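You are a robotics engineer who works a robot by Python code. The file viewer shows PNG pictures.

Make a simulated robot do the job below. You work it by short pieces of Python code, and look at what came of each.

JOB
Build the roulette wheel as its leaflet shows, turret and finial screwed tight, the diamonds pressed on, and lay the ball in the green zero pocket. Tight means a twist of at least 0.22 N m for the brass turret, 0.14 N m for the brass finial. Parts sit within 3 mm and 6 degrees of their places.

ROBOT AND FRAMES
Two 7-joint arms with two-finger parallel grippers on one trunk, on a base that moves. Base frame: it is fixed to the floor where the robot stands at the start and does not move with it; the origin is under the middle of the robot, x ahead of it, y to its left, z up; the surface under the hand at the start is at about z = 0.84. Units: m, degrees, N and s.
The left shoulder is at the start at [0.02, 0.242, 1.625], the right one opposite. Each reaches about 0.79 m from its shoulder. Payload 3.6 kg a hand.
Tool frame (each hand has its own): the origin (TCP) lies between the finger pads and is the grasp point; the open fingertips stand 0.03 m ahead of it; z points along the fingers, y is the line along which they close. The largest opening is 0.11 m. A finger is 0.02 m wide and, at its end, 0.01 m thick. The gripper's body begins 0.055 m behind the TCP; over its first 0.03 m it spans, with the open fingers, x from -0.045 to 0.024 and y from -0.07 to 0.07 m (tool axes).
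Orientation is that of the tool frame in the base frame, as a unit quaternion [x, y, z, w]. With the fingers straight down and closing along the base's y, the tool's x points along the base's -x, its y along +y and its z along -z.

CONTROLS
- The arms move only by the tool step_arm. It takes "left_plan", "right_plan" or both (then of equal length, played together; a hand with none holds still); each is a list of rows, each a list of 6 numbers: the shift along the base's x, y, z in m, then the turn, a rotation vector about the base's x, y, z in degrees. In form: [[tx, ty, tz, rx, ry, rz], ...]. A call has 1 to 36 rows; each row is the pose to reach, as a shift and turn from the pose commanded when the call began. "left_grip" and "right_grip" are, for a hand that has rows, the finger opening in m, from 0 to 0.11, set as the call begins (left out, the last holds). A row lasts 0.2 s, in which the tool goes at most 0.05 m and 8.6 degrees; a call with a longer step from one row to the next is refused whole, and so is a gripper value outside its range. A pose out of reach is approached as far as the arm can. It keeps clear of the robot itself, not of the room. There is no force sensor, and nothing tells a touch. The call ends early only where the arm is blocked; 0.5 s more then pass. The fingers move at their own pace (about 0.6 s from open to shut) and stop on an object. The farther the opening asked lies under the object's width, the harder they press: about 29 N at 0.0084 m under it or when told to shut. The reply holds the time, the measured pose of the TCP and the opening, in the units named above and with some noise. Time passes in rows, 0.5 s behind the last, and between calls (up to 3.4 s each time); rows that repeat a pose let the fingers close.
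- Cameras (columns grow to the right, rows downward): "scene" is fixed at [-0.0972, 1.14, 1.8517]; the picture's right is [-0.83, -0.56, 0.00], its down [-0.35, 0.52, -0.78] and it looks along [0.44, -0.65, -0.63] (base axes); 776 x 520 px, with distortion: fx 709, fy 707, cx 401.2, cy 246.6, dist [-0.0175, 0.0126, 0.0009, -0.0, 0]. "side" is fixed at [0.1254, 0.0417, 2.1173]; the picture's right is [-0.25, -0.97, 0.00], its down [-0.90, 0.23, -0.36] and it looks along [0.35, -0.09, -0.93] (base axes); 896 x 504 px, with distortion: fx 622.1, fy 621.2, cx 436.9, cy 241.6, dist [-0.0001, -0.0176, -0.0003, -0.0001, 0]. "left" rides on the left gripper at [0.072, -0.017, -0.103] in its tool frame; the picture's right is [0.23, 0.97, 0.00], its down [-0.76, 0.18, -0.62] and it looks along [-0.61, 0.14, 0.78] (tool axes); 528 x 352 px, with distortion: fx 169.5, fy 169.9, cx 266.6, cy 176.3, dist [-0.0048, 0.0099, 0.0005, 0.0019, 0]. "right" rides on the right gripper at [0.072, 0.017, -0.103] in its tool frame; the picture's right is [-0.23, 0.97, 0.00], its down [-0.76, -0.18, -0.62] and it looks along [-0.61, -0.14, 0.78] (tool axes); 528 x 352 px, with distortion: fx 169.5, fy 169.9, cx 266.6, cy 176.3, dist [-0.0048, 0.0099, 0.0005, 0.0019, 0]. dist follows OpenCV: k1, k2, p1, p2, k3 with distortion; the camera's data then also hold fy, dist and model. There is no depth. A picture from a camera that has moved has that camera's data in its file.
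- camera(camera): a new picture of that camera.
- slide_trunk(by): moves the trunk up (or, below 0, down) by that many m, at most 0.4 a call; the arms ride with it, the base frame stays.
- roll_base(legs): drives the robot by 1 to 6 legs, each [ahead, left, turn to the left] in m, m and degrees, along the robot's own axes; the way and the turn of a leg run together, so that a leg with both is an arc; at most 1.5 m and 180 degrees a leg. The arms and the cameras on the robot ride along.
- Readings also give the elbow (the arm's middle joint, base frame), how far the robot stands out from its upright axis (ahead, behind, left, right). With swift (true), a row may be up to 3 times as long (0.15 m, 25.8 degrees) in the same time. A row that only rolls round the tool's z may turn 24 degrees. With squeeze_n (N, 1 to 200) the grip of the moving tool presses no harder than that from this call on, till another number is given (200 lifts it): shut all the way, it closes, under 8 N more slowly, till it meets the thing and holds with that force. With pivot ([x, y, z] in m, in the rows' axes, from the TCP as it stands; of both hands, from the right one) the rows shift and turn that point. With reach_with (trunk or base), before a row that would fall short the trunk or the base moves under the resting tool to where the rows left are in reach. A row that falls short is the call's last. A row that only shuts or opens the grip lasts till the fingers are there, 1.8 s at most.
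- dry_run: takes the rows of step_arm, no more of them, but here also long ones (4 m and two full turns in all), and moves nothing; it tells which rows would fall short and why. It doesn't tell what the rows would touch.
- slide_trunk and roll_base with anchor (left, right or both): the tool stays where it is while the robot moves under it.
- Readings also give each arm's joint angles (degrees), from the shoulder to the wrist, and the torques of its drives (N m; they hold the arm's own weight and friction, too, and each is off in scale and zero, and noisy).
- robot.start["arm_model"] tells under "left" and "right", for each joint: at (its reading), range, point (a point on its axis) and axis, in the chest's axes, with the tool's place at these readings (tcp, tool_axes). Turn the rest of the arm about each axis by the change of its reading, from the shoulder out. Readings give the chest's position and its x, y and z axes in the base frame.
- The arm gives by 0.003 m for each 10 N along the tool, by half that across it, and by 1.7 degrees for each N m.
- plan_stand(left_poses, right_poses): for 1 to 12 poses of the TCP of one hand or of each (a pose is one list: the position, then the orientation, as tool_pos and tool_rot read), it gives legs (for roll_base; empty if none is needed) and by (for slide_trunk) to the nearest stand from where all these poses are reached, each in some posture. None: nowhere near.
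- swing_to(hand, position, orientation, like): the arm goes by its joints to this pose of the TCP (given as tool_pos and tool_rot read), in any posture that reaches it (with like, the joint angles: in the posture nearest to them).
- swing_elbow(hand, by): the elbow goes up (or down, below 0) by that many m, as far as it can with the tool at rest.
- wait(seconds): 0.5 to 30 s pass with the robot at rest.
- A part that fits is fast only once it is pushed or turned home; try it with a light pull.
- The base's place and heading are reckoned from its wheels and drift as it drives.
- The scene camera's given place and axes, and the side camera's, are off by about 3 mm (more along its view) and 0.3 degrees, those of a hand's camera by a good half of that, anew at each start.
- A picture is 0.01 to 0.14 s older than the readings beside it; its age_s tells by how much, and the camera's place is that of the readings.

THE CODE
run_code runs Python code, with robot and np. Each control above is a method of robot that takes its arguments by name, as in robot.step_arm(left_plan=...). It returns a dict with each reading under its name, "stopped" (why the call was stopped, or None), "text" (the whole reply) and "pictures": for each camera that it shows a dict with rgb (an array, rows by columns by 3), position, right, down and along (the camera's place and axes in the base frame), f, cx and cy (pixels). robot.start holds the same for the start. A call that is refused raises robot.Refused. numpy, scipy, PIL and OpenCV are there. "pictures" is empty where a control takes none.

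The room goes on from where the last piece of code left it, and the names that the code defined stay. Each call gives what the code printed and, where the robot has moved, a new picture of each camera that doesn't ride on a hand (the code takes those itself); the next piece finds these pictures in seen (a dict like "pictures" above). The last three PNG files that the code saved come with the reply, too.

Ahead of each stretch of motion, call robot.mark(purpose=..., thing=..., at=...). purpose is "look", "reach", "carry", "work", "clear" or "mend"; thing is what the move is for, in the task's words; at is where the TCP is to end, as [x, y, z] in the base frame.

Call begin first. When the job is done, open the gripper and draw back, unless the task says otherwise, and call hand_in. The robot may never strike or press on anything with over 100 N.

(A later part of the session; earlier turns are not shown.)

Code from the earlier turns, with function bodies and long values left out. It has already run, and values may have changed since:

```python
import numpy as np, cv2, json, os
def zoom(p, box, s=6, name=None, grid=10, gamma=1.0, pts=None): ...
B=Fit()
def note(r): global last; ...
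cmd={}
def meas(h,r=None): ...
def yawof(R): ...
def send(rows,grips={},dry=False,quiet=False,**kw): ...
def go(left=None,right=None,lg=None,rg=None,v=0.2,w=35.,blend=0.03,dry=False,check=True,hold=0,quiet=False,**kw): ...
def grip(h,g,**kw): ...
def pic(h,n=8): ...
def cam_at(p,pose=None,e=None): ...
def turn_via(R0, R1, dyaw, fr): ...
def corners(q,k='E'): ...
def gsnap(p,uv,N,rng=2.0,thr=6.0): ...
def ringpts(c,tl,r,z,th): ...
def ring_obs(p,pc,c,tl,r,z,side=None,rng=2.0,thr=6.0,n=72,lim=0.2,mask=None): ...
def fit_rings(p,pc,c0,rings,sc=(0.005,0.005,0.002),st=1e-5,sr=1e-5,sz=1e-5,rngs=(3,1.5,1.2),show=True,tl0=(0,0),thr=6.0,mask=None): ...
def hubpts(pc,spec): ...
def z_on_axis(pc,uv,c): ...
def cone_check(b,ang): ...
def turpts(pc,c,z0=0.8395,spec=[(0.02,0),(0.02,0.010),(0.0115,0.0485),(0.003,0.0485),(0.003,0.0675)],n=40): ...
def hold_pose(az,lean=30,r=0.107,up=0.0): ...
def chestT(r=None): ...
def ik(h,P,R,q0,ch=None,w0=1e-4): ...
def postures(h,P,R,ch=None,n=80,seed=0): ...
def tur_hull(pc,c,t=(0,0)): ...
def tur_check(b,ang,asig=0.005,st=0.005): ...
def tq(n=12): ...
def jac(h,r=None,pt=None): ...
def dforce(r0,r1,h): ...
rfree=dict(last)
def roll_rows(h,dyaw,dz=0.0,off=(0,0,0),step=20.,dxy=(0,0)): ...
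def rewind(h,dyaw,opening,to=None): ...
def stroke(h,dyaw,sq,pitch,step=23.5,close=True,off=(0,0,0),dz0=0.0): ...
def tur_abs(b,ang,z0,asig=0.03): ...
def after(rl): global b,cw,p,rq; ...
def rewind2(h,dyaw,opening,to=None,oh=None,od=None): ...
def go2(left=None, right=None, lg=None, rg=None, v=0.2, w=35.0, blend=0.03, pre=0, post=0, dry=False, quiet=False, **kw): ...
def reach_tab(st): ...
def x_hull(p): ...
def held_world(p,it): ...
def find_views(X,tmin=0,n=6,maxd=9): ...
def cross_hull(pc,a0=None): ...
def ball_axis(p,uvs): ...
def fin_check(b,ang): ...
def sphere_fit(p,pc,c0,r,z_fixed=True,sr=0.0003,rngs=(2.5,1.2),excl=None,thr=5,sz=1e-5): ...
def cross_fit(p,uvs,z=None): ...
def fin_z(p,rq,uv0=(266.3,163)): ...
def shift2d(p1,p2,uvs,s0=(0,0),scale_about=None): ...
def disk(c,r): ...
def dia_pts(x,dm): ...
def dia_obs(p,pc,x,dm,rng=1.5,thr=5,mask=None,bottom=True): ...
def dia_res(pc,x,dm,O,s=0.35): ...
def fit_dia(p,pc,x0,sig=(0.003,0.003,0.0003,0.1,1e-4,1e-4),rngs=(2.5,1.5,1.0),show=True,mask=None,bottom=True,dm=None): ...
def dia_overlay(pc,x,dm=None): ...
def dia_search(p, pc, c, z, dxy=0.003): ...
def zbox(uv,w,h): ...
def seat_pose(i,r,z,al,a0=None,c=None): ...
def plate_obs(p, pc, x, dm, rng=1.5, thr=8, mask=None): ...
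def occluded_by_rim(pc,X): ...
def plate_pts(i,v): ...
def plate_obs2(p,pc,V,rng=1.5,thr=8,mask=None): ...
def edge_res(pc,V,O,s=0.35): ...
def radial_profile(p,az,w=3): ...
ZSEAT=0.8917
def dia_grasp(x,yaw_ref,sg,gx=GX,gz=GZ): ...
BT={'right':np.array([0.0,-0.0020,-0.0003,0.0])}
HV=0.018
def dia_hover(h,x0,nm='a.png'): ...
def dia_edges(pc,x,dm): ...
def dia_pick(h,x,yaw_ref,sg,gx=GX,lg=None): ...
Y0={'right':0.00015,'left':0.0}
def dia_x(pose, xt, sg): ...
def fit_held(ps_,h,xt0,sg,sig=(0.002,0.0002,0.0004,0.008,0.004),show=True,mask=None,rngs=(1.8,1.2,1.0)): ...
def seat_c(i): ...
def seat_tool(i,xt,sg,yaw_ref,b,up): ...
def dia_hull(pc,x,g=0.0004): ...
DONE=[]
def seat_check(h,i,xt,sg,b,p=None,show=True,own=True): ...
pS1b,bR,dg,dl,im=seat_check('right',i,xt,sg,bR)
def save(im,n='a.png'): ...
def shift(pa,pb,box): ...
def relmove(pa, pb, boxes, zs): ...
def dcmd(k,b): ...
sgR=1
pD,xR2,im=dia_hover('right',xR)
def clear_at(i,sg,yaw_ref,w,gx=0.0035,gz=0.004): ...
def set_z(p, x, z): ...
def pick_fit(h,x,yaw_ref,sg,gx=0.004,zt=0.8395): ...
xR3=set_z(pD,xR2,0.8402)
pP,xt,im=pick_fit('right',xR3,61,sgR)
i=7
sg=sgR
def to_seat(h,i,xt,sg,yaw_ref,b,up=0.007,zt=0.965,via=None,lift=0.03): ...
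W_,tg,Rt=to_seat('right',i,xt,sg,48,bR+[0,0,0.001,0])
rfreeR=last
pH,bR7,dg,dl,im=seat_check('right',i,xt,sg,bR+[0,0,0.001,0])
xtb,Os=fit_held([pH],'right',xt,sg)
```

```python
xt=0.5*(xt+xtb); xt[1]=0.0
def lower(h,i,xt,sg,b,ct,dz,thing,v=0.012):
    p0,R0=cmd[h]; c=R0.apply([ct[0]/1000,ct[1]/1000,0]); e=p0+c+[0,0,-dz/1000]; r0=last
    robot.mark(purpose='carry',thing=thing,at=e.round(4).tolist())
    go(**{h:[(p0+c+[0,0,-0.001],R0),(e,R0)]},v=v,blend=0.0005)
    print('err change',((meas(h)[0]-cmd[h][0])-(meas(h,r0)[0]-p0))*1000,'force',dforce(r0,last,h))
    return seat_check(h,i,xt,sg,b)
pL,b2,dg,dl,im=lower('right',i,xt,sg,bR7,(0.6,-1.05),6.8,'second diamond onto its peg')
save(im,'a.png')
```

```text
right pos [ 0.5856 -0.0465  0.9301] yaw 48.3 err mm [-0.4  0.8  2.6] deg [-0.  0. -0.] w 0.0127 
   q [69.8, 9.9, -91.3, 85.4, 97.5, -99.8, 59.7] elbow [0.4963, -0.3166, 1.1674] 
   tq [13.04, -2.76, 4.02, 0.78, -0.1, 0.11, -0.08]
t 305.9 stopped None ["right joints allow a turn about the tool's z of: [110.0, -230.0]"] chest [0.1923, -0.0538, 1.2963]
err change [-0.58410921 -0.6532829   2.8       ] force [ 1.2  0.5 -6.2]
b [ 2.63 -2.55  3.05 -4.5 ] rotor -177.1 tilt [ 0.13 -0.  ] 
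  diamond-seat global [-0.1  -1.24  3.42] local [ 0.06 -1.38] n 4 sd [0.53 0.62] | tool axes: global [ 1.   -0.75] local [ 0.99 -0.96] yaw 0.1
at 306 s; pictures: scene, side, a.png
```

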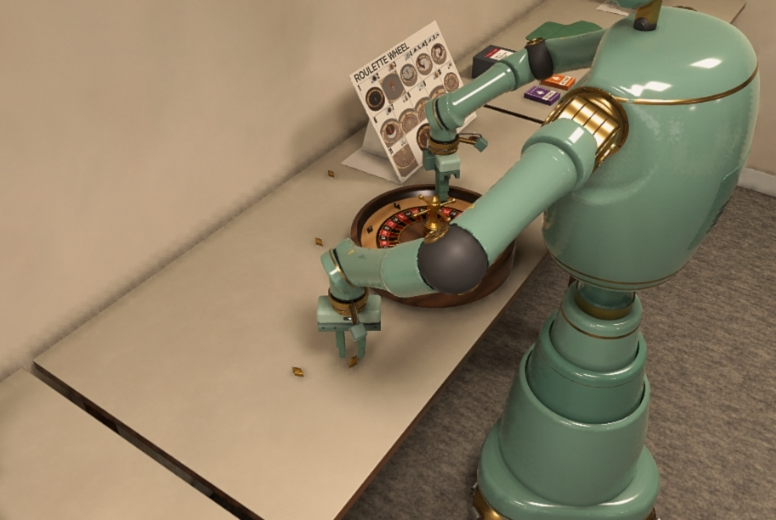

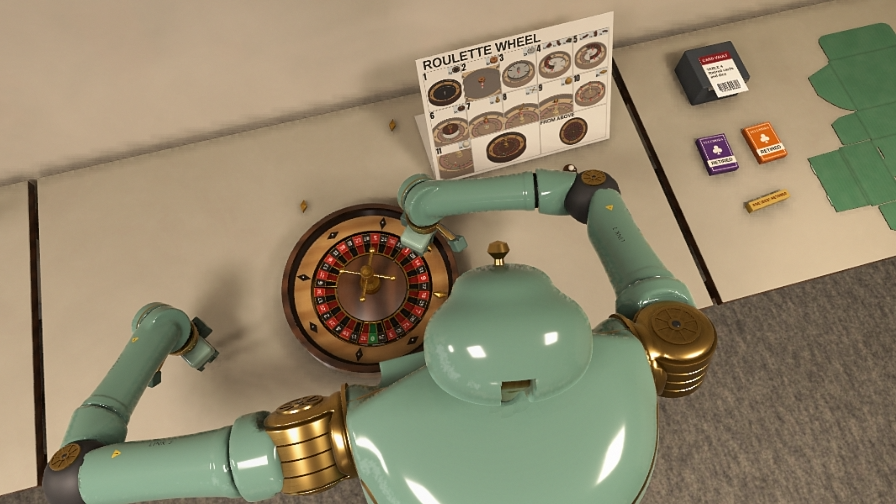

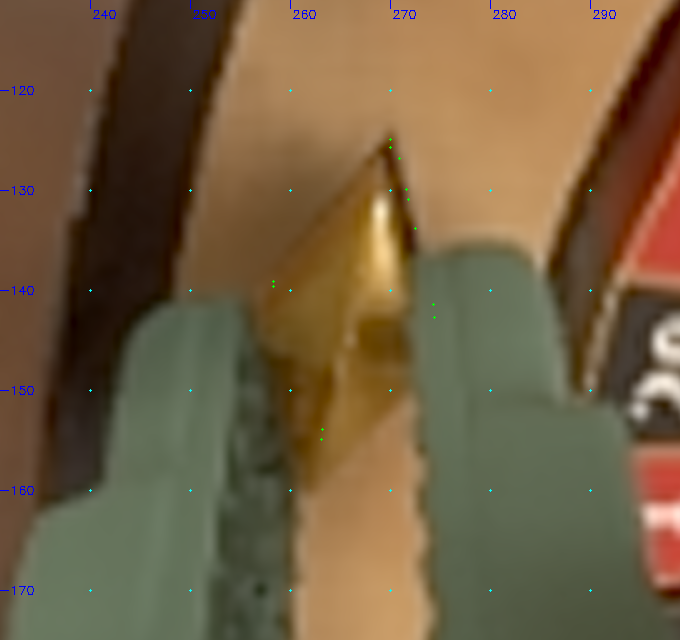

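```python
def slide_in(h,i,xt,sg,b,ct,up,down,thing):
    p0,R0=cmd[h]; c=R0.apply([ct[0]/1000,ct[1]/1000,0]); e=p0+c+[0,0,(up-down)/1000]; r0=last
    robot.mark(purpose='carry',thing=thing,at=e.round(4).tolist())
    rows=[[*(c*0.3)[:2],up/1000,0,0,0],[*c[:2],up/1000,0,0,0],[*c[:2],up/1000,0,0,0],[*c[:2],(up-down*0.6)/1000,0,0,0],[*c[:2],(up-down)/1000,0,0,0]]
    send({h:rows})
    print('force',dforce(rfree[h],last,h))
    return seat_check(h,i,xt,sg,b)
rfree={'right':rfreeR}
pL,b2,dg,dl,im=slide_in('right',i,xt,sg,bR7,(-0.95,0.9),1.8,1.8,'second diamond onto its peg')
save(im,'a.png')
```

```text
right pos [ 0.5854 -0.0463  0.9279] yaw 48.3 err mm [-0.5 -0.3  0.4] deg [ 0.15 -0.06 -0.  ] w 0.0127 
   q [69.6, 9.7, -91.4, 85.3, 97.0, -99.5, 59.6] elbow [0.4965, -0.3165, 1.1635] 
   tq [14.38, -2.28, 5.4, 2.43, 0.04, 0.02, -0.03]
t 307.3 stopped None ["right joints allow a turn about the tool's z of: [110.0, -230.0]"] chest [0.1929, -0.0536, 1.2961]
force [-0.2 -0.6  0.1]
b [ 2.34 -2.9   0.43 -4.47] rotor -177.1 tilt [ 0.11 -0.01] 
  diamond-seat global [-0.41 -0.3   0.8 ] local [-0.41 -0.3 ] n 0 sd None | tool axes: global [0.49 0.11] local [0.49 0.11] yaw 0.1
at 307 s; pictures: scene, side, a.png
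```

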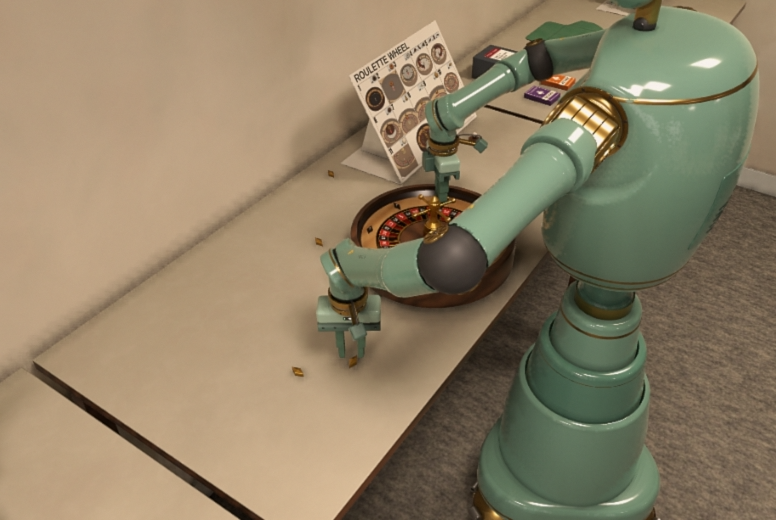

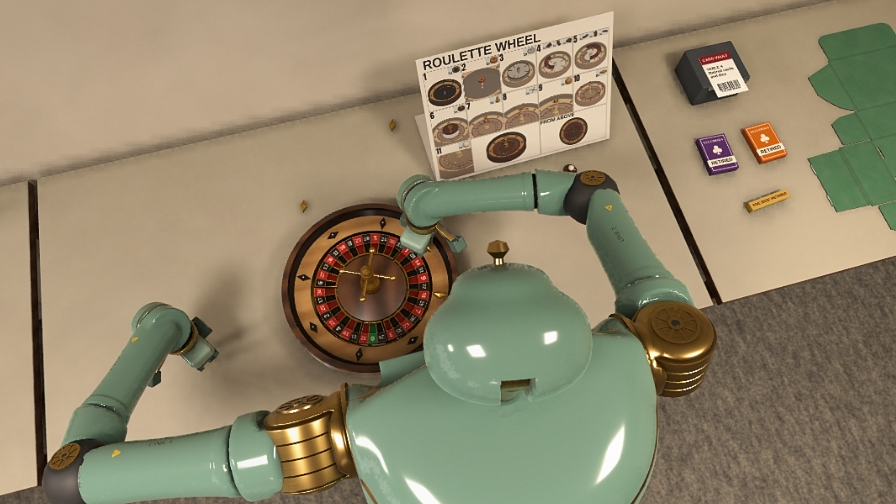

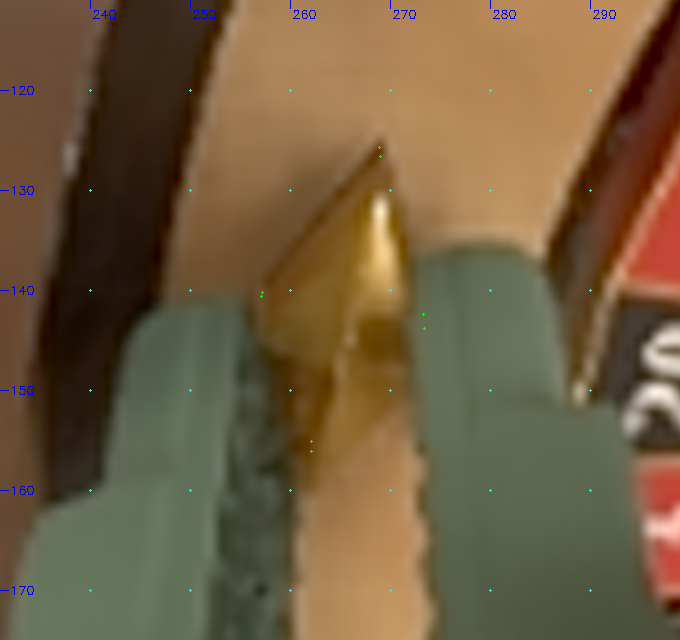

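```python
def release_up(h,b,xt,down=0.0,w=0.017):
    p0,R0=cmd[h]
    if down: send({h:[[0,0,-down,0,0,0]]},quiet=True); p0,R0=cmd[h]
    ap=p0+R0.apply([xt[0],xt[1],0]); ap[2]=0.9325-b[2]
    robot.mark(purpose='reach',thing='top of the diamond, to press it home',at=(ap+[0,0,0.004]).round(4).tolist())
    go2(**{h:[(np.r_[p0[:2],ap[2]+0.005],R0)],h[0]+'g':w},v=0.05,pre=1,quiet=True)
    return ap,p0
def press(h,ap,over,back=None):
    p0,R0=cmd[h]
    robot.mark(purpose='work',thing='press the diamond home',at=(ap-[0,0,over]).round(4).tolist())
    r0=last
    go2(**{h:[(ap+[0,0,0.003],R0),(ap-[0,0,over],R0)],h[0]+'g':0.0},v=0.03,pre=1,blend=0.002,squeeze_n=200)
    print('force',dforce(r0,last,h))
ap,pseat=release_up('right',b2,xt,down=0.0013)
pA=pic('right',12)
x0=np.r_[ap[:2],ZSEAT-b2[2],seat_c(i)[1],0,0]
xA,O=fit_dia(pA,cam_at(pA),x0,sig=(0.002,0.002,0.0004,0.05,1e-4,1e-4),rngs=(2,1.3,1.0)); print((xA[:2]-ap[:2])*1000)
press('right',ap,0.007)
pB=pic('right',12)
save(np.hstack([zoom(pp,(240,106,294,170),10,grid=10,gamma=0.65) for pp in (pA,pB)]),'a.png')
```

```text
dia [ 0.5815 -0.0488  0.8915] ang 383.4 tilt [-0. -0.] sd [0.21 0.12 0.38] [0.4 0.  0. ] rms 1.30 58
[-2.28702404 -0.42628847]
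right pos [ 0.5848 -0.0485  0.9327] yaw 48.3 err mm [ 1.  -0.1  7.6] deg [ 0.2  -0.16 -0.  ] w 0.0001 
   q [70.0, 10.3, -91.3, 86.3, 97.4, -99.8, 60.3] elbow [0.499, -0.3222, 1.1688] 
   tq [7.63, -2.06, 0.83, -0.17, 0.03, 0.36, -0.06]
t 310.9 stopped None ["right joints allow a turn about the tool's z of: [110.0, -230.0]"] chest [0.1915, -0.0525, 1.2956]
force [  1.3   3.1 -19.8]
at 311 s; pictures: scene, side, a.png
```

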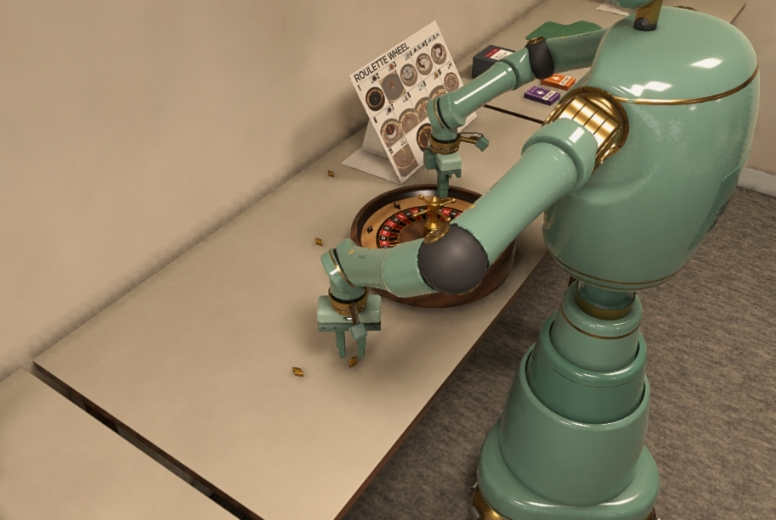

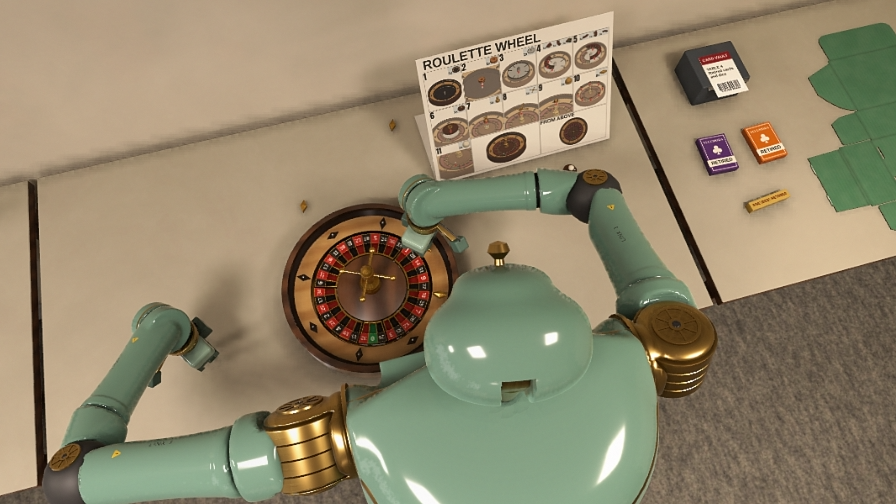

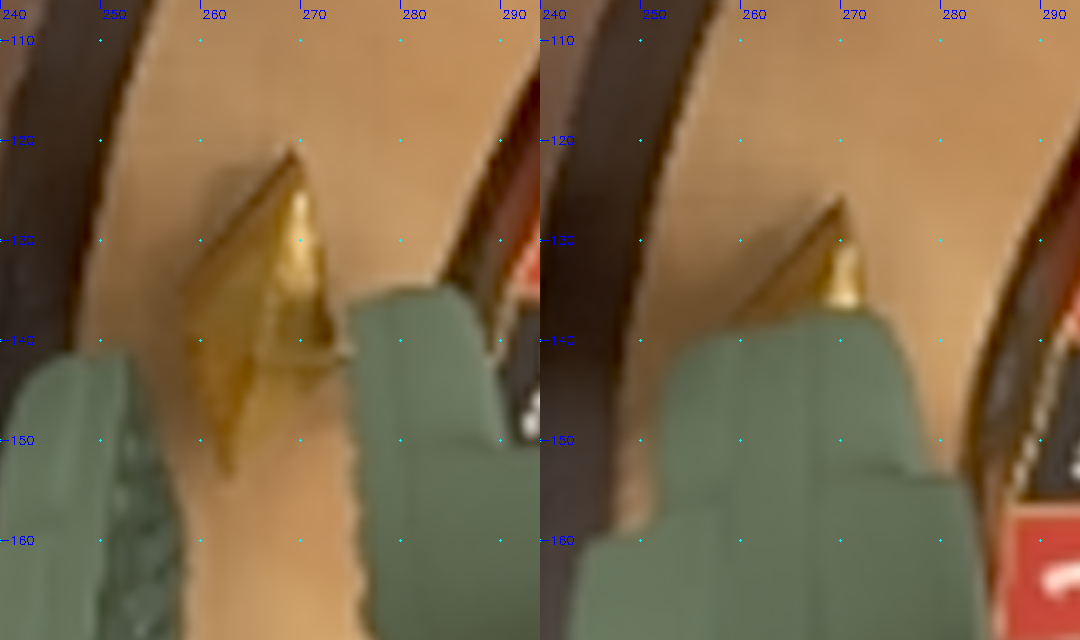

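```python
def tug(h,ap,pseat,dy=0.0,zg=None,f=3.0,lift=0.004):
    p0,R0=cmd[h]; g=np.r_[pseat[:2],ap[2]-0.0108+0.004 if zg is None else zg]+R0.apply([0,dy,0])
    robot.mark(purpose='work',thing='try the diamond with a light pull',at=(g+[0,0,lift]).round(4).tolist())
    go(**{h:[(ap+[0,0,0.001],R0),(np.r_[g[:2],ap[2]+0.003],R0)]},v=0.04,blend=0.002,quiet=True)
    go2(**{h:[(g,R0)],h[0]+'g':0.017},v=0.04,pre=1,quiet=True)
    grip(h,0.0,squeeze_n=f); pa=pic(h,10); ra=last
    go(**{h:[(g+[0,0,lift],R0)]},v=0.02); pb=pic(h,10); print('force',dforce(ra,last,h))
    return pa,pb
pa,pb=tug('right',ap,pseat,dy=0.0007)
save(np.hstack([zoom(pp,(240,106,304,180),9,grid=10,gamma=0.65) for pp in (pa,pb)]),'a.png')
print('dia',shift(pa,pb,(263,122,273,136)),'world',shift(pa,pb,(290,135,310,165)))
```

```text
right pos [ 0.585  -0.0462  0.9247] yaw 48.2 err mm [-0.4 -0.6 -0.6] deg [-0.06 -0.15 -0.11] w 0.0132 
   q [69.4, 9.6, -91.6, 85.1, 96.7, -99.3, 59.8] elbow [0.4956, -0.3197, 1.1622] 
   tq [13.64, -2.32, 4.29, 2.38, 0.43, -0.03, -0.03]
t 314.3 stopped None ["right joints allow a turn about the tool's z of: [110.0, -230.0]"] chest [0.1912, -0.0518, 1.2963]
right pos [ 0.5858 -0.0461  0.9298] yaw 48.2 err mm [ 0.4 -0.5  0.5] deg [-0.21 -0.09 -0.11] w 0.0132 
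   q [69.9, 9.4, -91.6, 85.2, 97.3, -99.8, 60.2] elbow [0.4997, -0.3161, 1.1688] 
   tq [15.08, -3.86, 5.82, 2.67, 0.41, 0.27, 0.0]
t 315.3 stopped None ["right joints allow a turn about the tool's z of: [110.0, -230.0]"] chest [0.191, -0.0522, 1.2963]
force [0.6 2.  3.2]
dia [-0.26 -1.42] world [-0.87 -2.34]
at 315 s; pictures: scene, side, a.png
```

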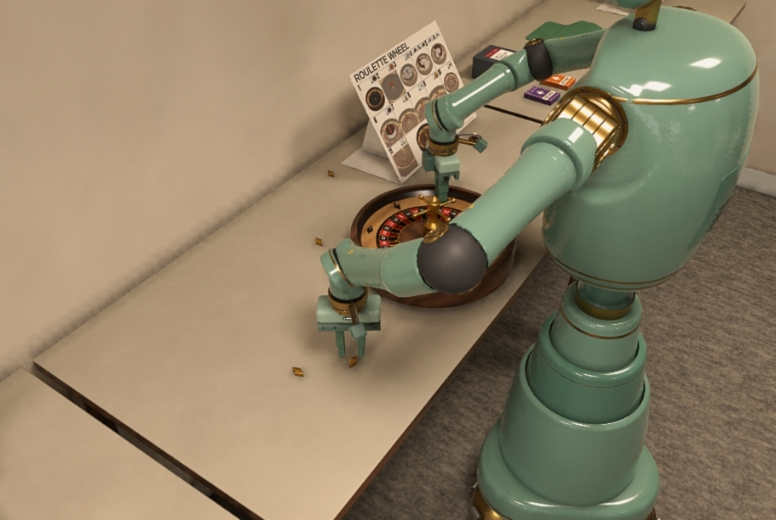

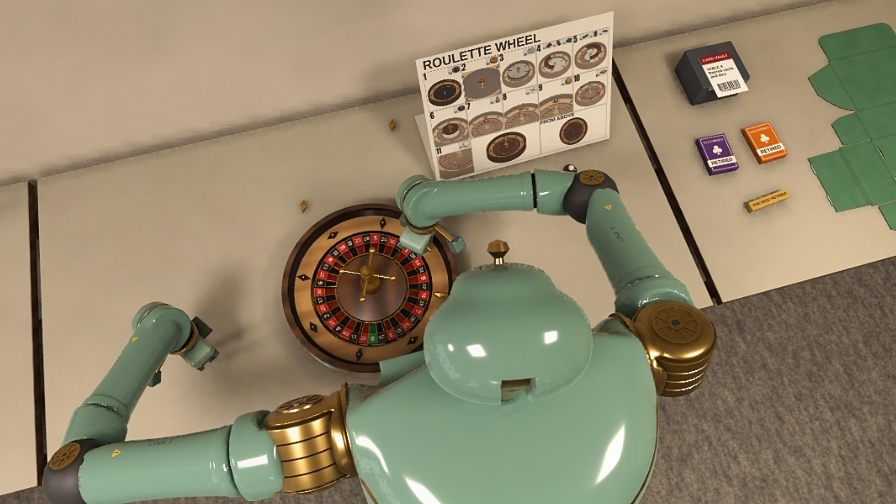

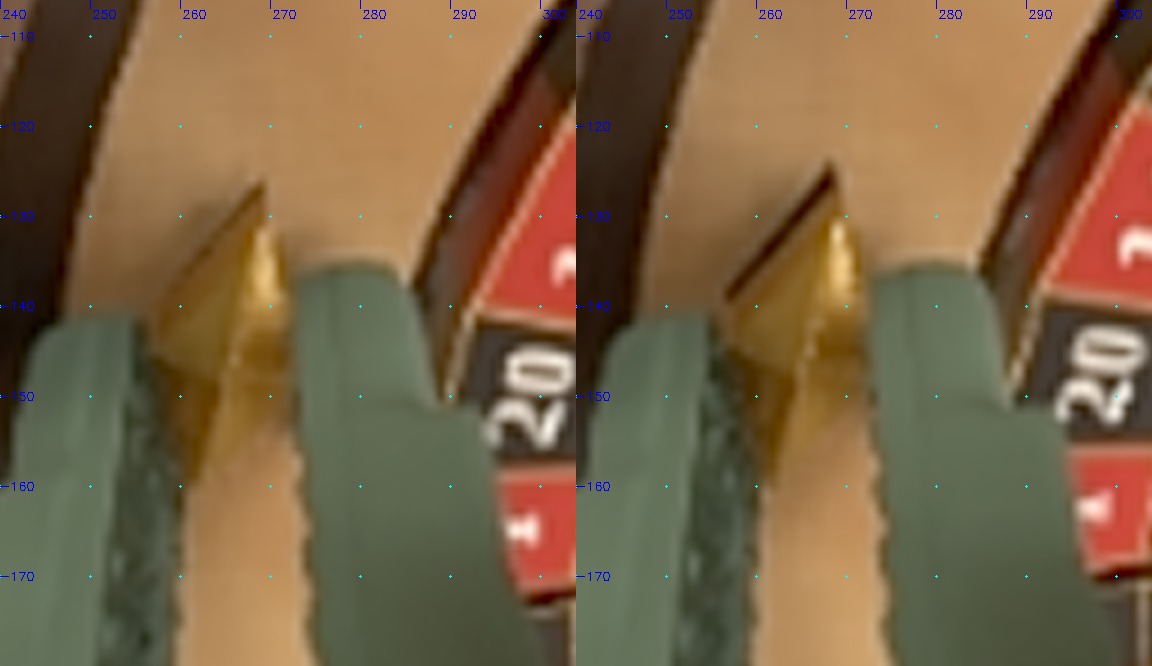

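```python
p0,R0=cmd['right']
robot.mark(purpose='mend',thing='set the second diamond back on its seat',at=(p0-[0,0,0.004]).round(4).tolist())
go(right=[(p0-[0,0,0.004],R0)],v=0.015)
pc2=pic('right',10)
print('dia',shift(pa,pc2,(263,122,273,136)),'world',shift(pa,pc2,(290,135,310,165)))
save(np.hstack([zoom(pp,(240,106,304,180),9,grid=10,gamma=0.65) for pp in (pa,pc2)]),'a.png')
```

```text
right pos [ 0.5855 -0.0472  0.9263] yaw 48.2 err mm [ 0.1 -1.6  1. ] deg [-0.21 -0.09 -0.11] w 0.0133 
   q [69.6, 9.4, -91.6, 84.9, 96.8, -99.4, 59.9] elbow [0.4953, -0.3156, 1.1663] 
   tq [12.14, -3.74, 4.26, 2.77, 0.53, 0.35, 0.01]
t 316.2 stopped None ["right joints allow a turn about the tool's z of: [110.0, -230.0]"] chest [0.191, -0.052, 1.2963]
dia [-0.14 -0.69] world [-0.45 -0.77]
at 316 s; pictures: scene, side, a.png
```

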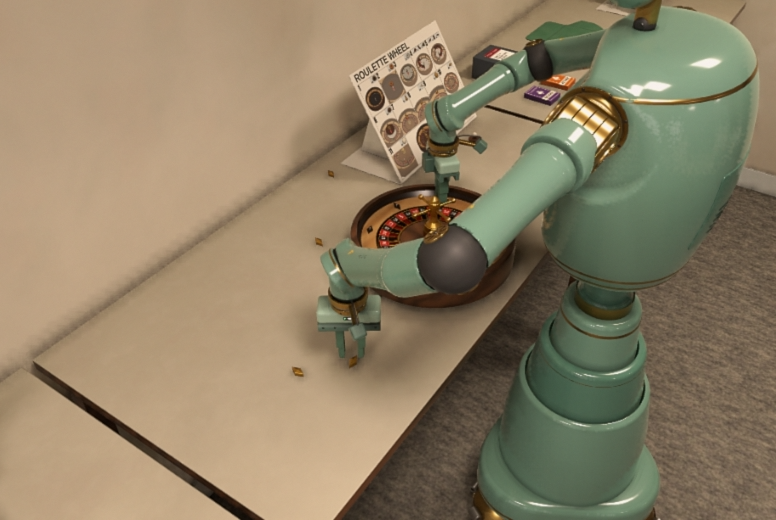

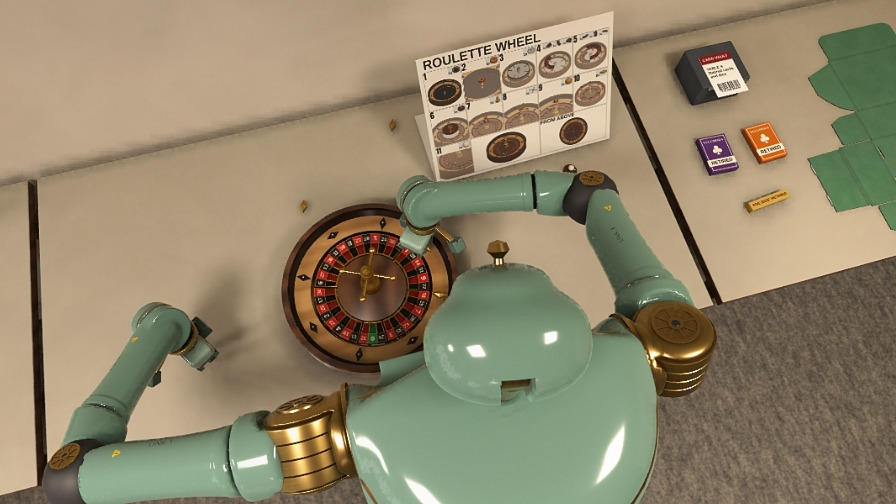

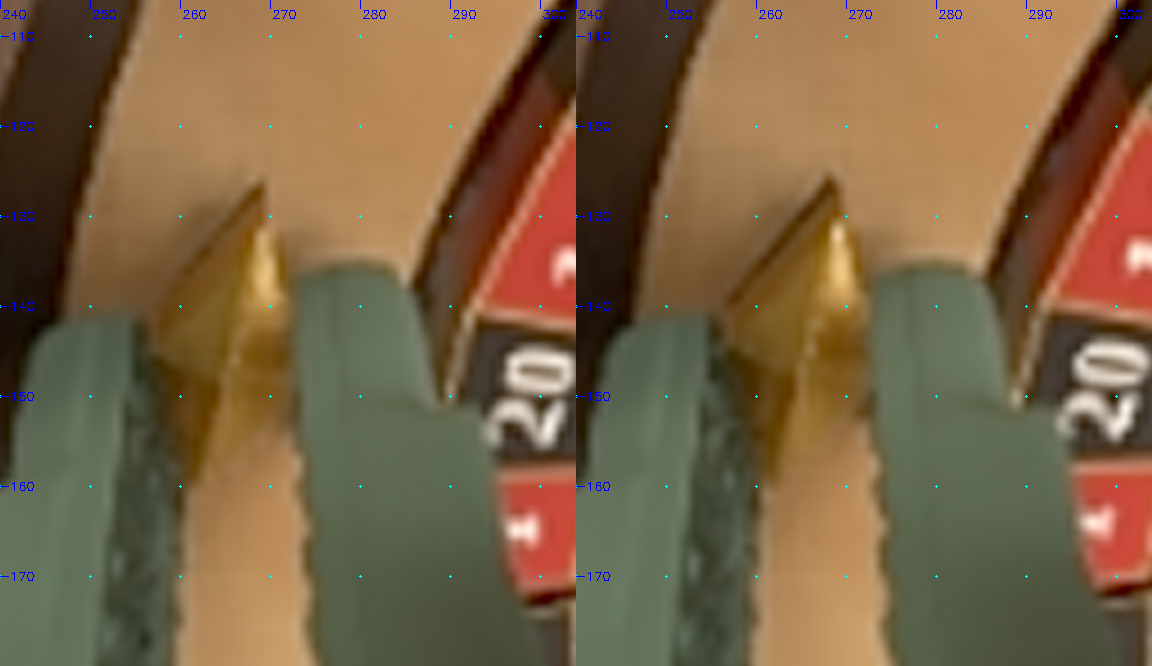

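```python
def press(h,ap,over):
    p0,R0=cmd[h]
    robot.mark(purpose='work',thing='press the diamond home',at=ap.round(4).tolist())
    r0=last; e0=meas(h)[0]-cmd[h][0]
    try:
        go2(**{h:[(ap+[0,0,0.003],R0),(ap-[0,0,over],R0)],h[0]+'g':0.0},v=0.03,pre=1,blend=0.002,squeeze_n=200)
    except RuntimeError as e:
        if str(e)!='short': raise
        cmd[h]=meas(h); print('re-synced')
    print('force',dforce(r0,last,h))
p0,R0=cmd['right']
robot.mark(purpose='reach',thing='top of the diamond, to press it home',at=(ap+[0,0,0.004]).round(4).tolist())
go2(right=[(np.r_[p0[:2],ap[2]+0.005],R0)],rg=0.017,v=0.05,pre=1,quiet=True,squeeze_n=200)
pA2=pic('right',12)
ap2=ap+[-0.0007,0,0.0006]
press('right',ap2,0.015)
pB2=pic('right',12)
save(np.hstack([zoom(pp,(240,106,294,170),8,grid=10,gamma=0.65) for pp in (pA,pA2,pB2)]),'a.png')
```

```text
right pos [ 0.5845 -0.0495  0.9335] yaw 48.2 err mm [ 1.4 -1.1 15.8] deg [ 0.34 -0.48 -0.11] w 0.0 
   q [69.9, 10.3, -91.3, 86.3, 97.1, -99.5, 60.1] elbow [0.4946, -0.322, 1.1657] 
   tq [1.22, -2.26, -3.59, -1.65, -0.03, 1.09, -0.08]
t 319.3 stopped None ["right joints allow a turn about the tool's z of: [110.0, -230.0]"] chest [0.1911, -0.0546, 1.2956]
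force [  2.2   7.1 -38.4]
at 319 s; pictures: scene, side, a.png
```

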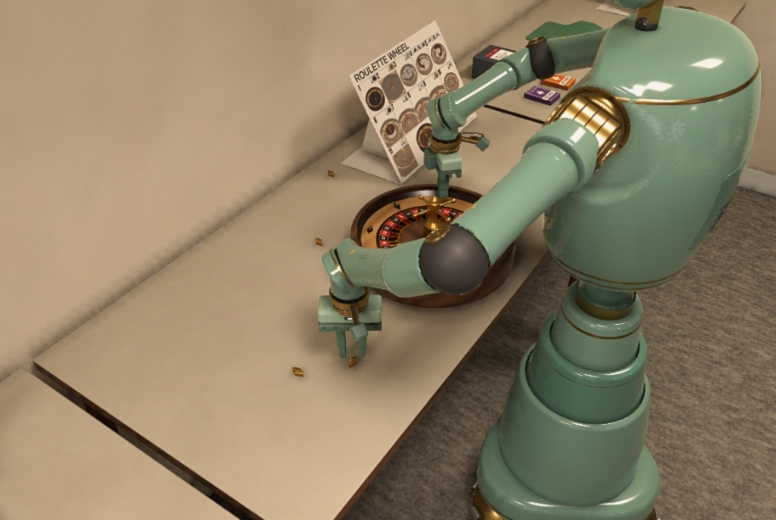

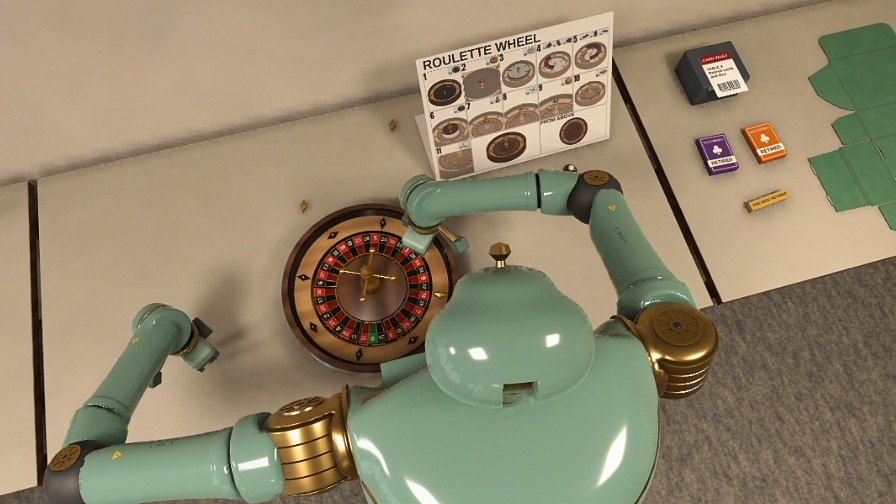

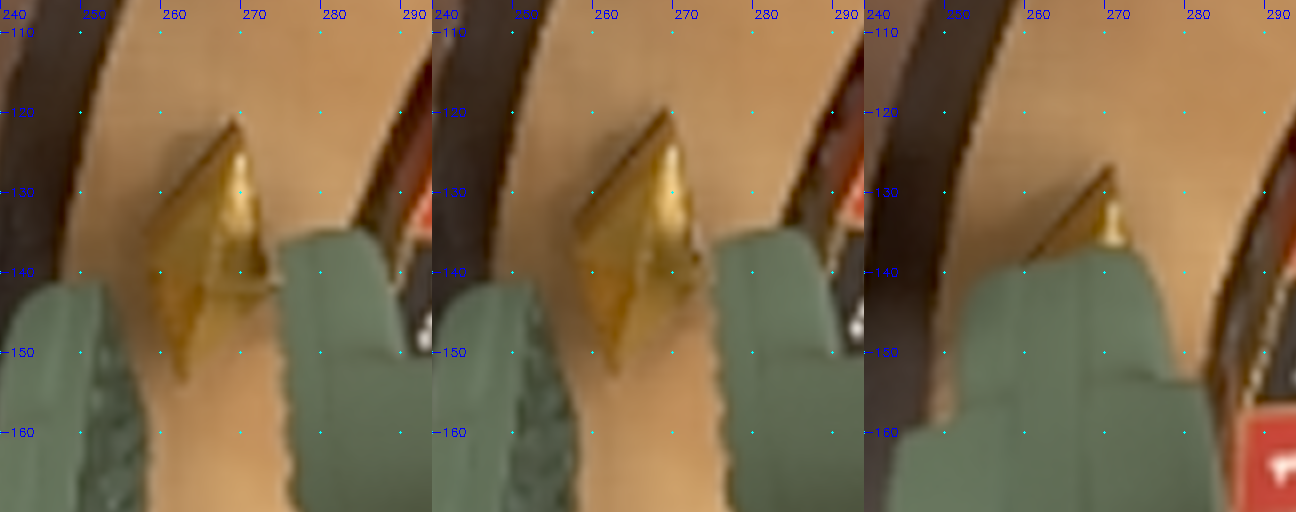

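```python
pa,pb=tug('right',ap2,pseat,dy=0.0007,zg=ap[2]-0.0068,lift=0.003)
save(np.hstack([zoom(pp,(240,106,304,180),9,grid=10,gamma=0.65) for pp in (pa,pb)]),'a.png')
print('dia',shift(pa,pb,(262,130,273,145)),shift(pa,pb,(261,148,271,163)),'world',shift(pa,pb,(290,135,310,165)))
```

```text
right pos [ 0.5869 -0.0456  0.9247] yaw 48.2 err mm [ 1.5 -0.  -0.6] deg [ 0.26 -0.01 -0.11] w 0.0131 
   q [68.8, 9.7, -90.7, 85.1, 96.4, -99.9, 59.7] elbow [0.4957, -0.3181, 1.1606] 
   tq [13.59, -2.18, 4.5, 2.28, 0.43, -0.07, -0.03]
t 323.0 stopped None ["right joints allow a turn about the tool's z of: [110.0, -230.0]"] chest [0.1925, -0.0517, 1.2946]
right pos [ 0.5868 -0.0448  0.9277] yaw 48.2 err mm [ 1.4  0.8 -0.6] deg [ 0.15 -0.06 -0.11] w 0.0132 
   q [69.1, 9.6, -90.7, 85.2, 96.8, -100.3, 60.0] elbow [0.4971, -0.3182, 1.1621] 
   tq [15.52, -4.44, 6.32, 3.08, 0.4, 0.33, 0.0]
t 324.1 stopped None ["right joints allow a turn about the tool's z of: [110.0, -230.0]"] chest [0.1925, -0.0521, 1.2946]
force [0.7 2.7 4.4]
dia [ 0.13 -0.93] [ 0.03 -0.99] world [-0.36 -0.91]
at 324 s; pictures: scene, side, a.png
```

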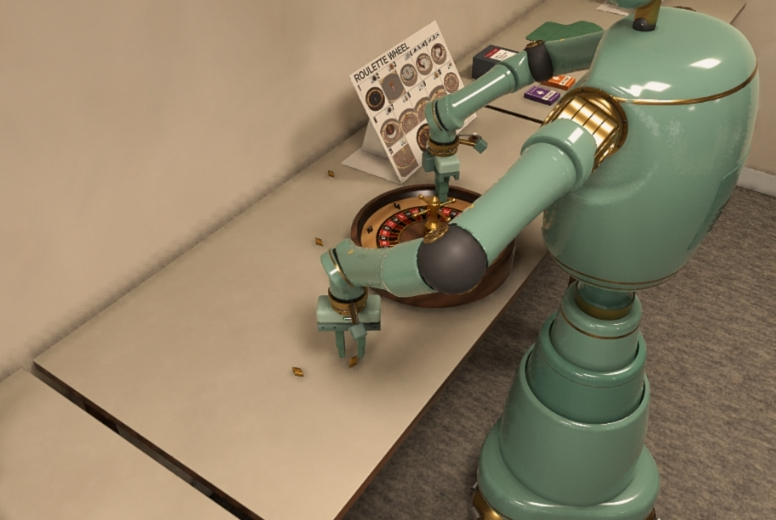

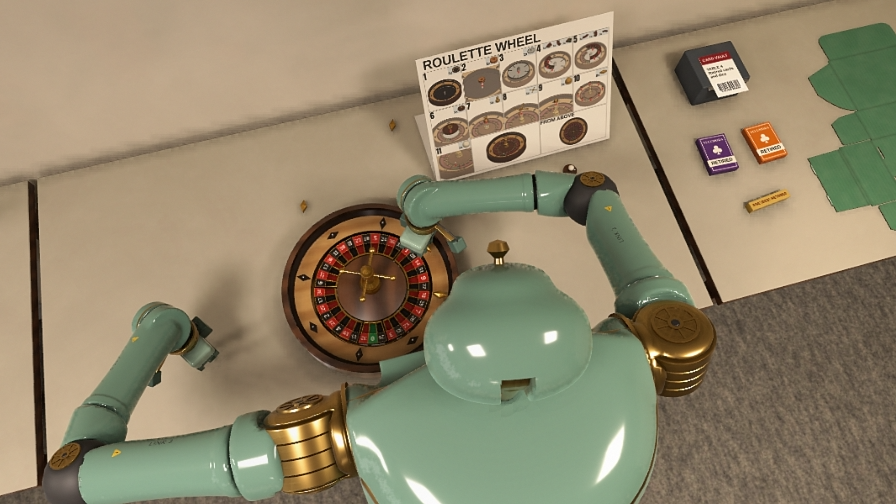

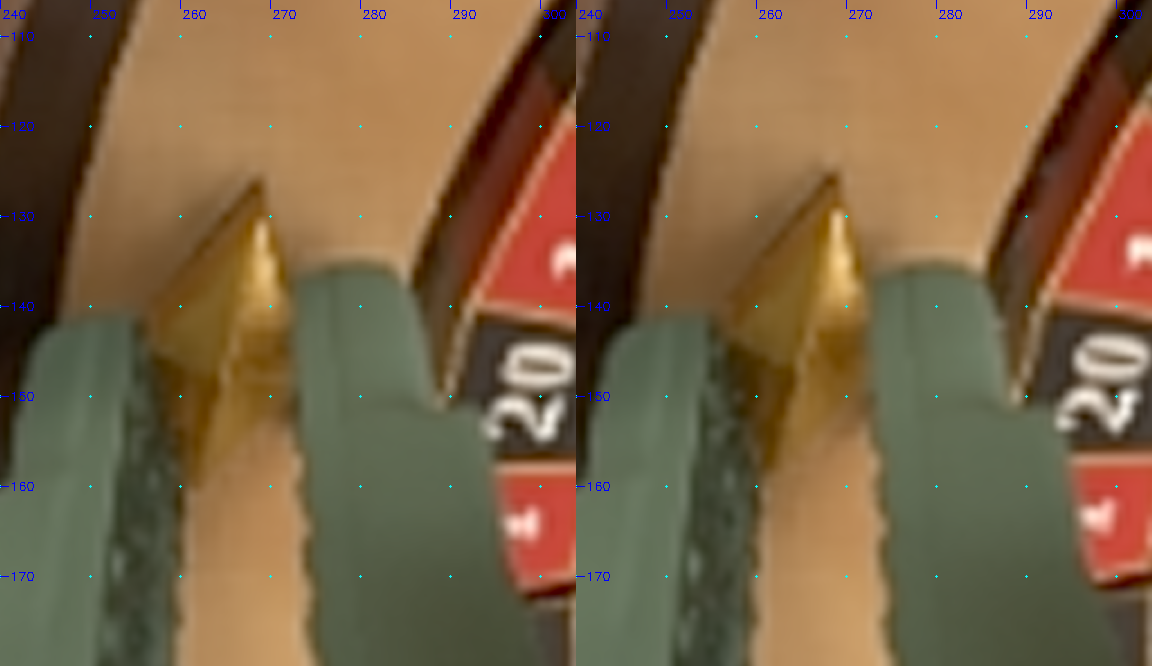

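```python
p0,R0=cmd['right']; ra=last
robot.mark(purpose='work',thing='try the diamond with a light pull',at=(p0+[0,0,0.003]).round(4).tolist())
go(right=[(p0+[0,0,0.003],R0)],v=0.02); pc3=pic('right',10); print(dforce(ra,last,'right'))
save(np.hstack([zoom(pp,(240,106,304,180),9,grid=10,gamma=0.65) for pp in (pa,pc3)]),'a.png')
print('dia',shift(pa,pc3,(262,130,273,145)),shift(pa,pc3,(261,148,271,163)),'world',shift(pa,pc3,(290,135,310,165)))
```

```text
right pos [ 0.5862 -0.0452  0.9334] yaw 48.3 err mm [0.8 0.4 2.1] deg [-0.01 -0.26 -0.  ] w 0.0002 
   q [69.7, 9.7, -90.6, 85.8, 97.4, -100.8, 60.6] elbow [0.4963, -0.3174, 1.1681] 
   tq [13.12, -3.6, 3.95, 2.23, 0.47, 0.19, -0.03]
t 325.4 stopped None ["right joints allow a turn about the tool's z of: [110.0, -230.0]"] chest [0.192, -0.052, 1.2947]
[-0.5 -1.  -6.7]
Traceback (most recent call last):
  File "code213", line 5, in <module>
    print('dia',shift(pa,pc3,(262,130,273,145)),shift(pa,pc3,(261,148,271,163)),'world',shift(pa,pc3,(290,135,310,165)))
                                                ~~~~~^^^^^^^^^^^^^^^^^^^^^^^^^^
  File "code188", line 14, in shift
    cc,M=cv2.findTransformECC(A[y0:y1,x0:x1],Bm,M,cv2.MOTION_TRANSLATION,(3,100,1e-6),None,1)
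         ~~~~~~~~~~~~~~~~~~~~^^^^^^^^^^^^^^^^^^^^^^^^^^^^^^^^^^^^^^^^^^^^^^^^^^^^^^^^^^^^^^^^
cv2.error: OpenCV(4.12.0) /io/opencv/modules/video/src/ecc.cpp:589: error: (-7:Iterations do not converge) The algorithm stopped before its convergence. The correlation is going to be minimized. Images may be uncorrelated or non-overlapped in function 'findTransformECC'
at 325 s; pictures: scene, side, a.png
```

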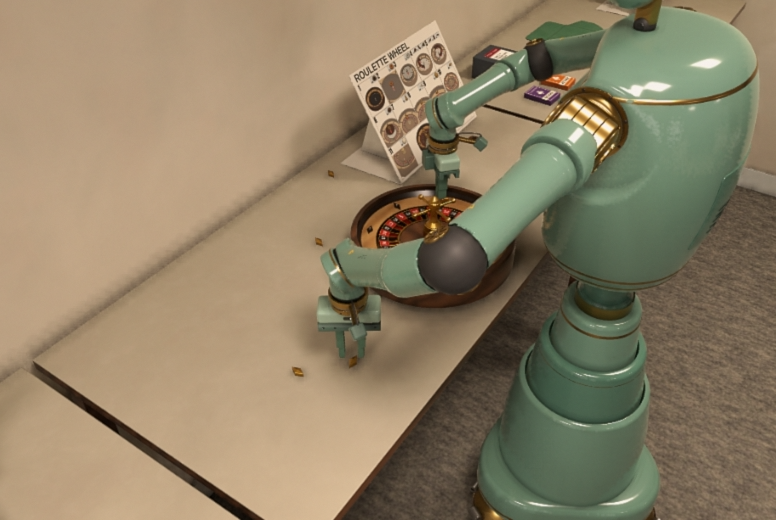

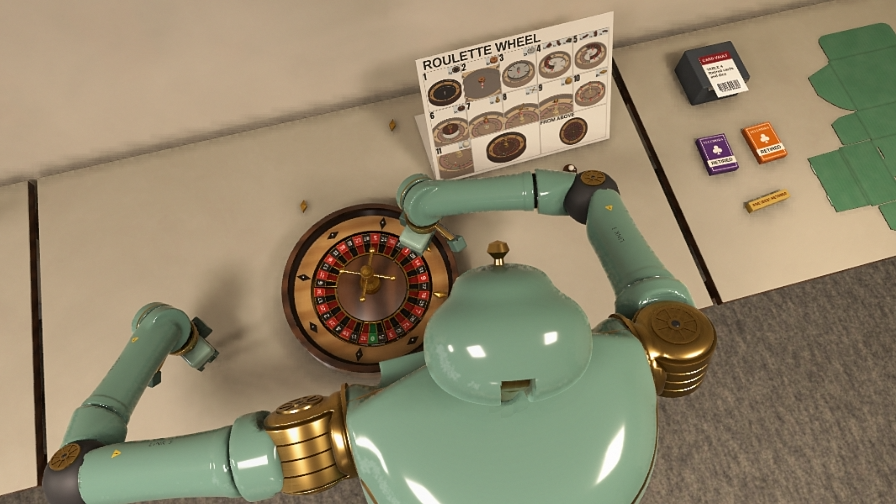

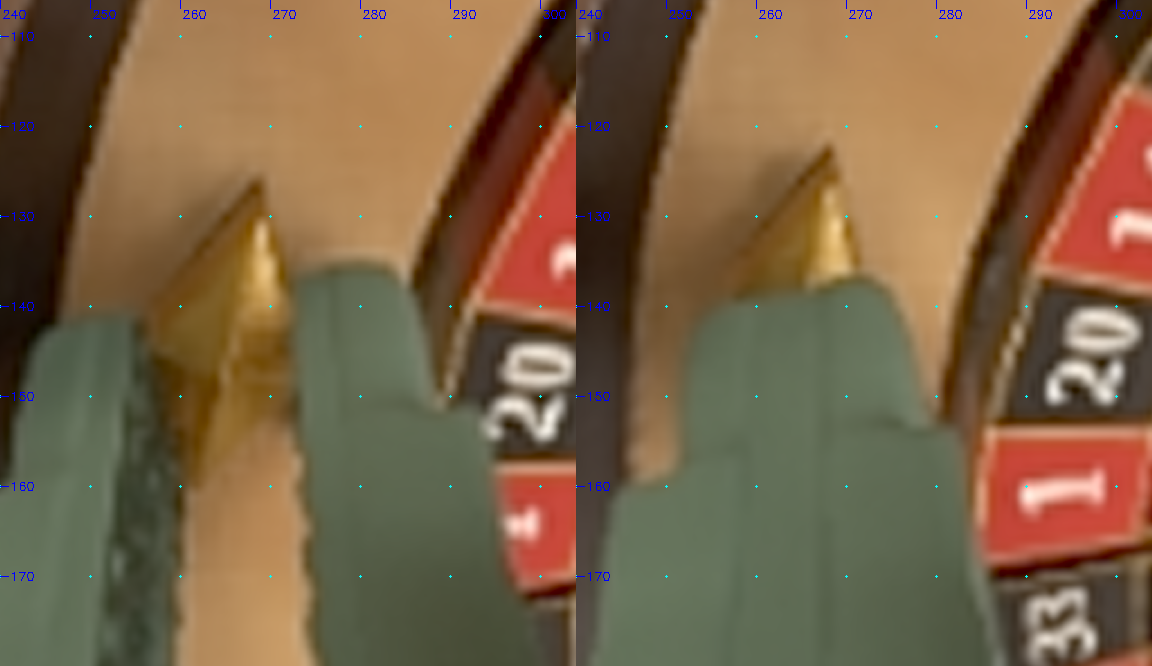

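```python
DONE.append(7)
def to_dia(h,k,bT,yaw_ref,sg,thing,zt=0.968,w=0.022,dyaw=None,dry=False):
    x=dcmd(k,bT); g,Rg=dia_grasp(x,yaw_ref,sg,0.004); hv=g+[0,0,HV]; p0,R0=cmd[h]; c=np.r_[B.v['bc'][:2]]
    dy=(yawof(Rg)-yawof(R0)+180)%360-180
    if dyaw is not None: dy+=360*round((dyaw-dy)/360)
    d=hv[:2]-p0[:2]; L=np.linalg.norm(d); u=d/L
    s=next((s for s in np.arange(0,L,0.002) if np.linalg.norm(p0[:2]+u*s-c)>0.23),L*0.8); s=min(s,L*0.8)
    W_=[(p0+[0,0,0.014],R0),(np.r_[p0[:2]+u*0.008,zt],turn_via(R0,Rg,dy,0.08)),(np.r_[p0[:2]+u*s,zt],turn_via(R0,Rg,dy,0.2+0.6*s/L)),(np.r_[hv[:2]-u*min(0.02,0.5*(L-s)),hv[2]+0.035],turn_via(R0,Rg,dy,0.97)),(hv+[0,0,0.012],Rg),(hv,Rg)]
    if dry: return go(**{h:W_},v=0.2,blend=0.02,dry=True)
    robot.mark(purpose='reach',thing=thing,at=g.round(4).tolist())
    go(**{h:W_,h[0]+'g':w},v=0.2,w=45,blend=0.02,squeeze_n=200)
    pD,x2,im=dia_hover(h,x); print((x2-x)[:3]*1000,np.degrees(x2[3]-x[3]))
    return pD,x2,im
sg=-1
pD,xR2,im=to_dia('right','d5',BT['right']+[0.001,-0.001,0,0],96,sg,'third diamond')
save(im,'a.png')
```

```text
right pos [ 0.4472 -0.2643  0.8931] yaw 95.8 err mm [1.1 0.9 1.4] deg [-0.09  0.08 -0.07] w 0.0218 
   q [54.7, 54.6, -93.3, 127.8, 77.3, -92.5, 10.4] elbow [0.3705, -0.5297, 1.1652] 
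   tq [9.14, 2.39, 3.96, 3.65, 0.12, -0.08, -0.04]
t 328.5 stopped None ["right joints allow a turn about the tool's z of: [160.0, -180.0]"] chest [0.1922, -0.0519, 1.2949]
dia [ 0.4445 -0.271   0.8388] ang 119.8 tilt [-0. -0.] sd [0.12 0.27 0.64] [0.5 0.  0. ] rms 1.11 70
[-1.98161938 -1.7857014  -1.34165447] -1.8365736293458699
at 329 s; pictures: scene, side, a.png
```

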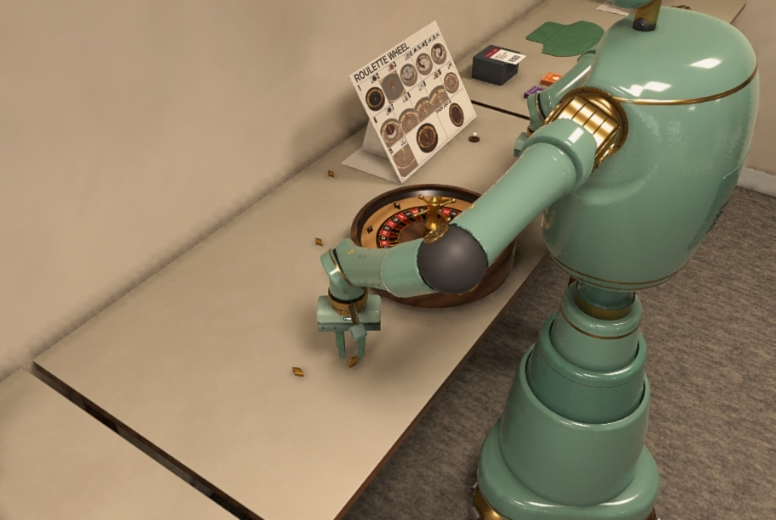

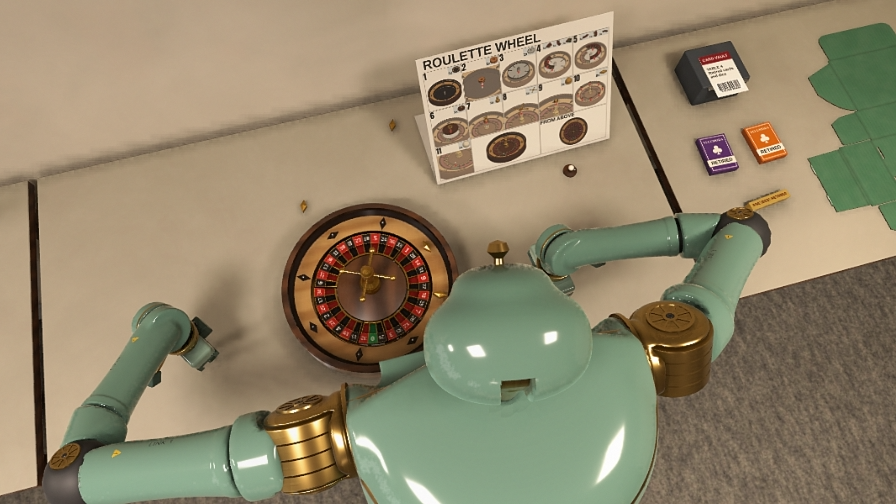

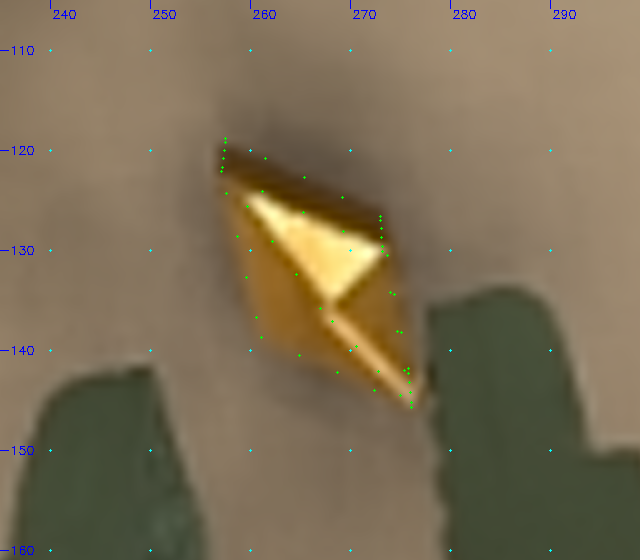

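```python
xR3=set_z(pD,xR2,0.8386)
pP,xt,im=pick_fit('right',xR3,96,sg,zt=0.8400)
save(im,'a.png'); print(xt)
i=5; bS=np.array([0.0027,-0.0022,0.0008,-0.003])
W_,tg,Rt=to_seat('right',i,xt,sg,87,bS)
print([w[0].round(3) for w in W_],yawof(Rt))
r=go(right=W_,v=0.16,blend=0.02,dry=True)
```

```text
right pos [ 0.4454 -0.2669  0.8725] yaw 94.0 err mm [1.2 0.  0.3] deg [-0.01  0.16 -0.1 ] w 0.0128 
   q [52.2, 53.9, -93.6, 125.0, 74.0, -89.8, 10.2] elbow [0.3641, -0.5321, 1.1548] 
   tq [9.09, 1.95, 3.38, 3.2, 0.1, -0.03, -0.06]
t 330.1 stopped None ["right joints allow a turn about the tool's z of: [160.0, -190.0]"] chest [0.1921, -0.052, 1.2949]
dia [ 0.4444 -0.2706  0.8389] ang 118.7 tilt [-0.6  0.2] sd [0.21 0.32 0.64] [0.6 0.5 0.5] rms 1.14 51
in tool [ 3.66  0.06 33.34] turn vs flush -1.1 by table z 33.00
held [ 4.03  0.21 32.46] [-0.34  0.06] sd [0.23 0.13 0.37] rms 0.94 [51]
[ 0.00403448  0.00020676  0.03245765 -0.00593182  0.00100558]
[array([ 0.444, -0.267,  0.902]), array([ 0.421, -0.117,  0.965]), array([0.398, 0.031, 0.967]), array([0.398, 0.031, 0.942]), array([0.398, 0.031, 0.93 ])] 87.40922489978608
dry: 14 every row is in reach
at 330 s; pictures: scene, side, a.png
```

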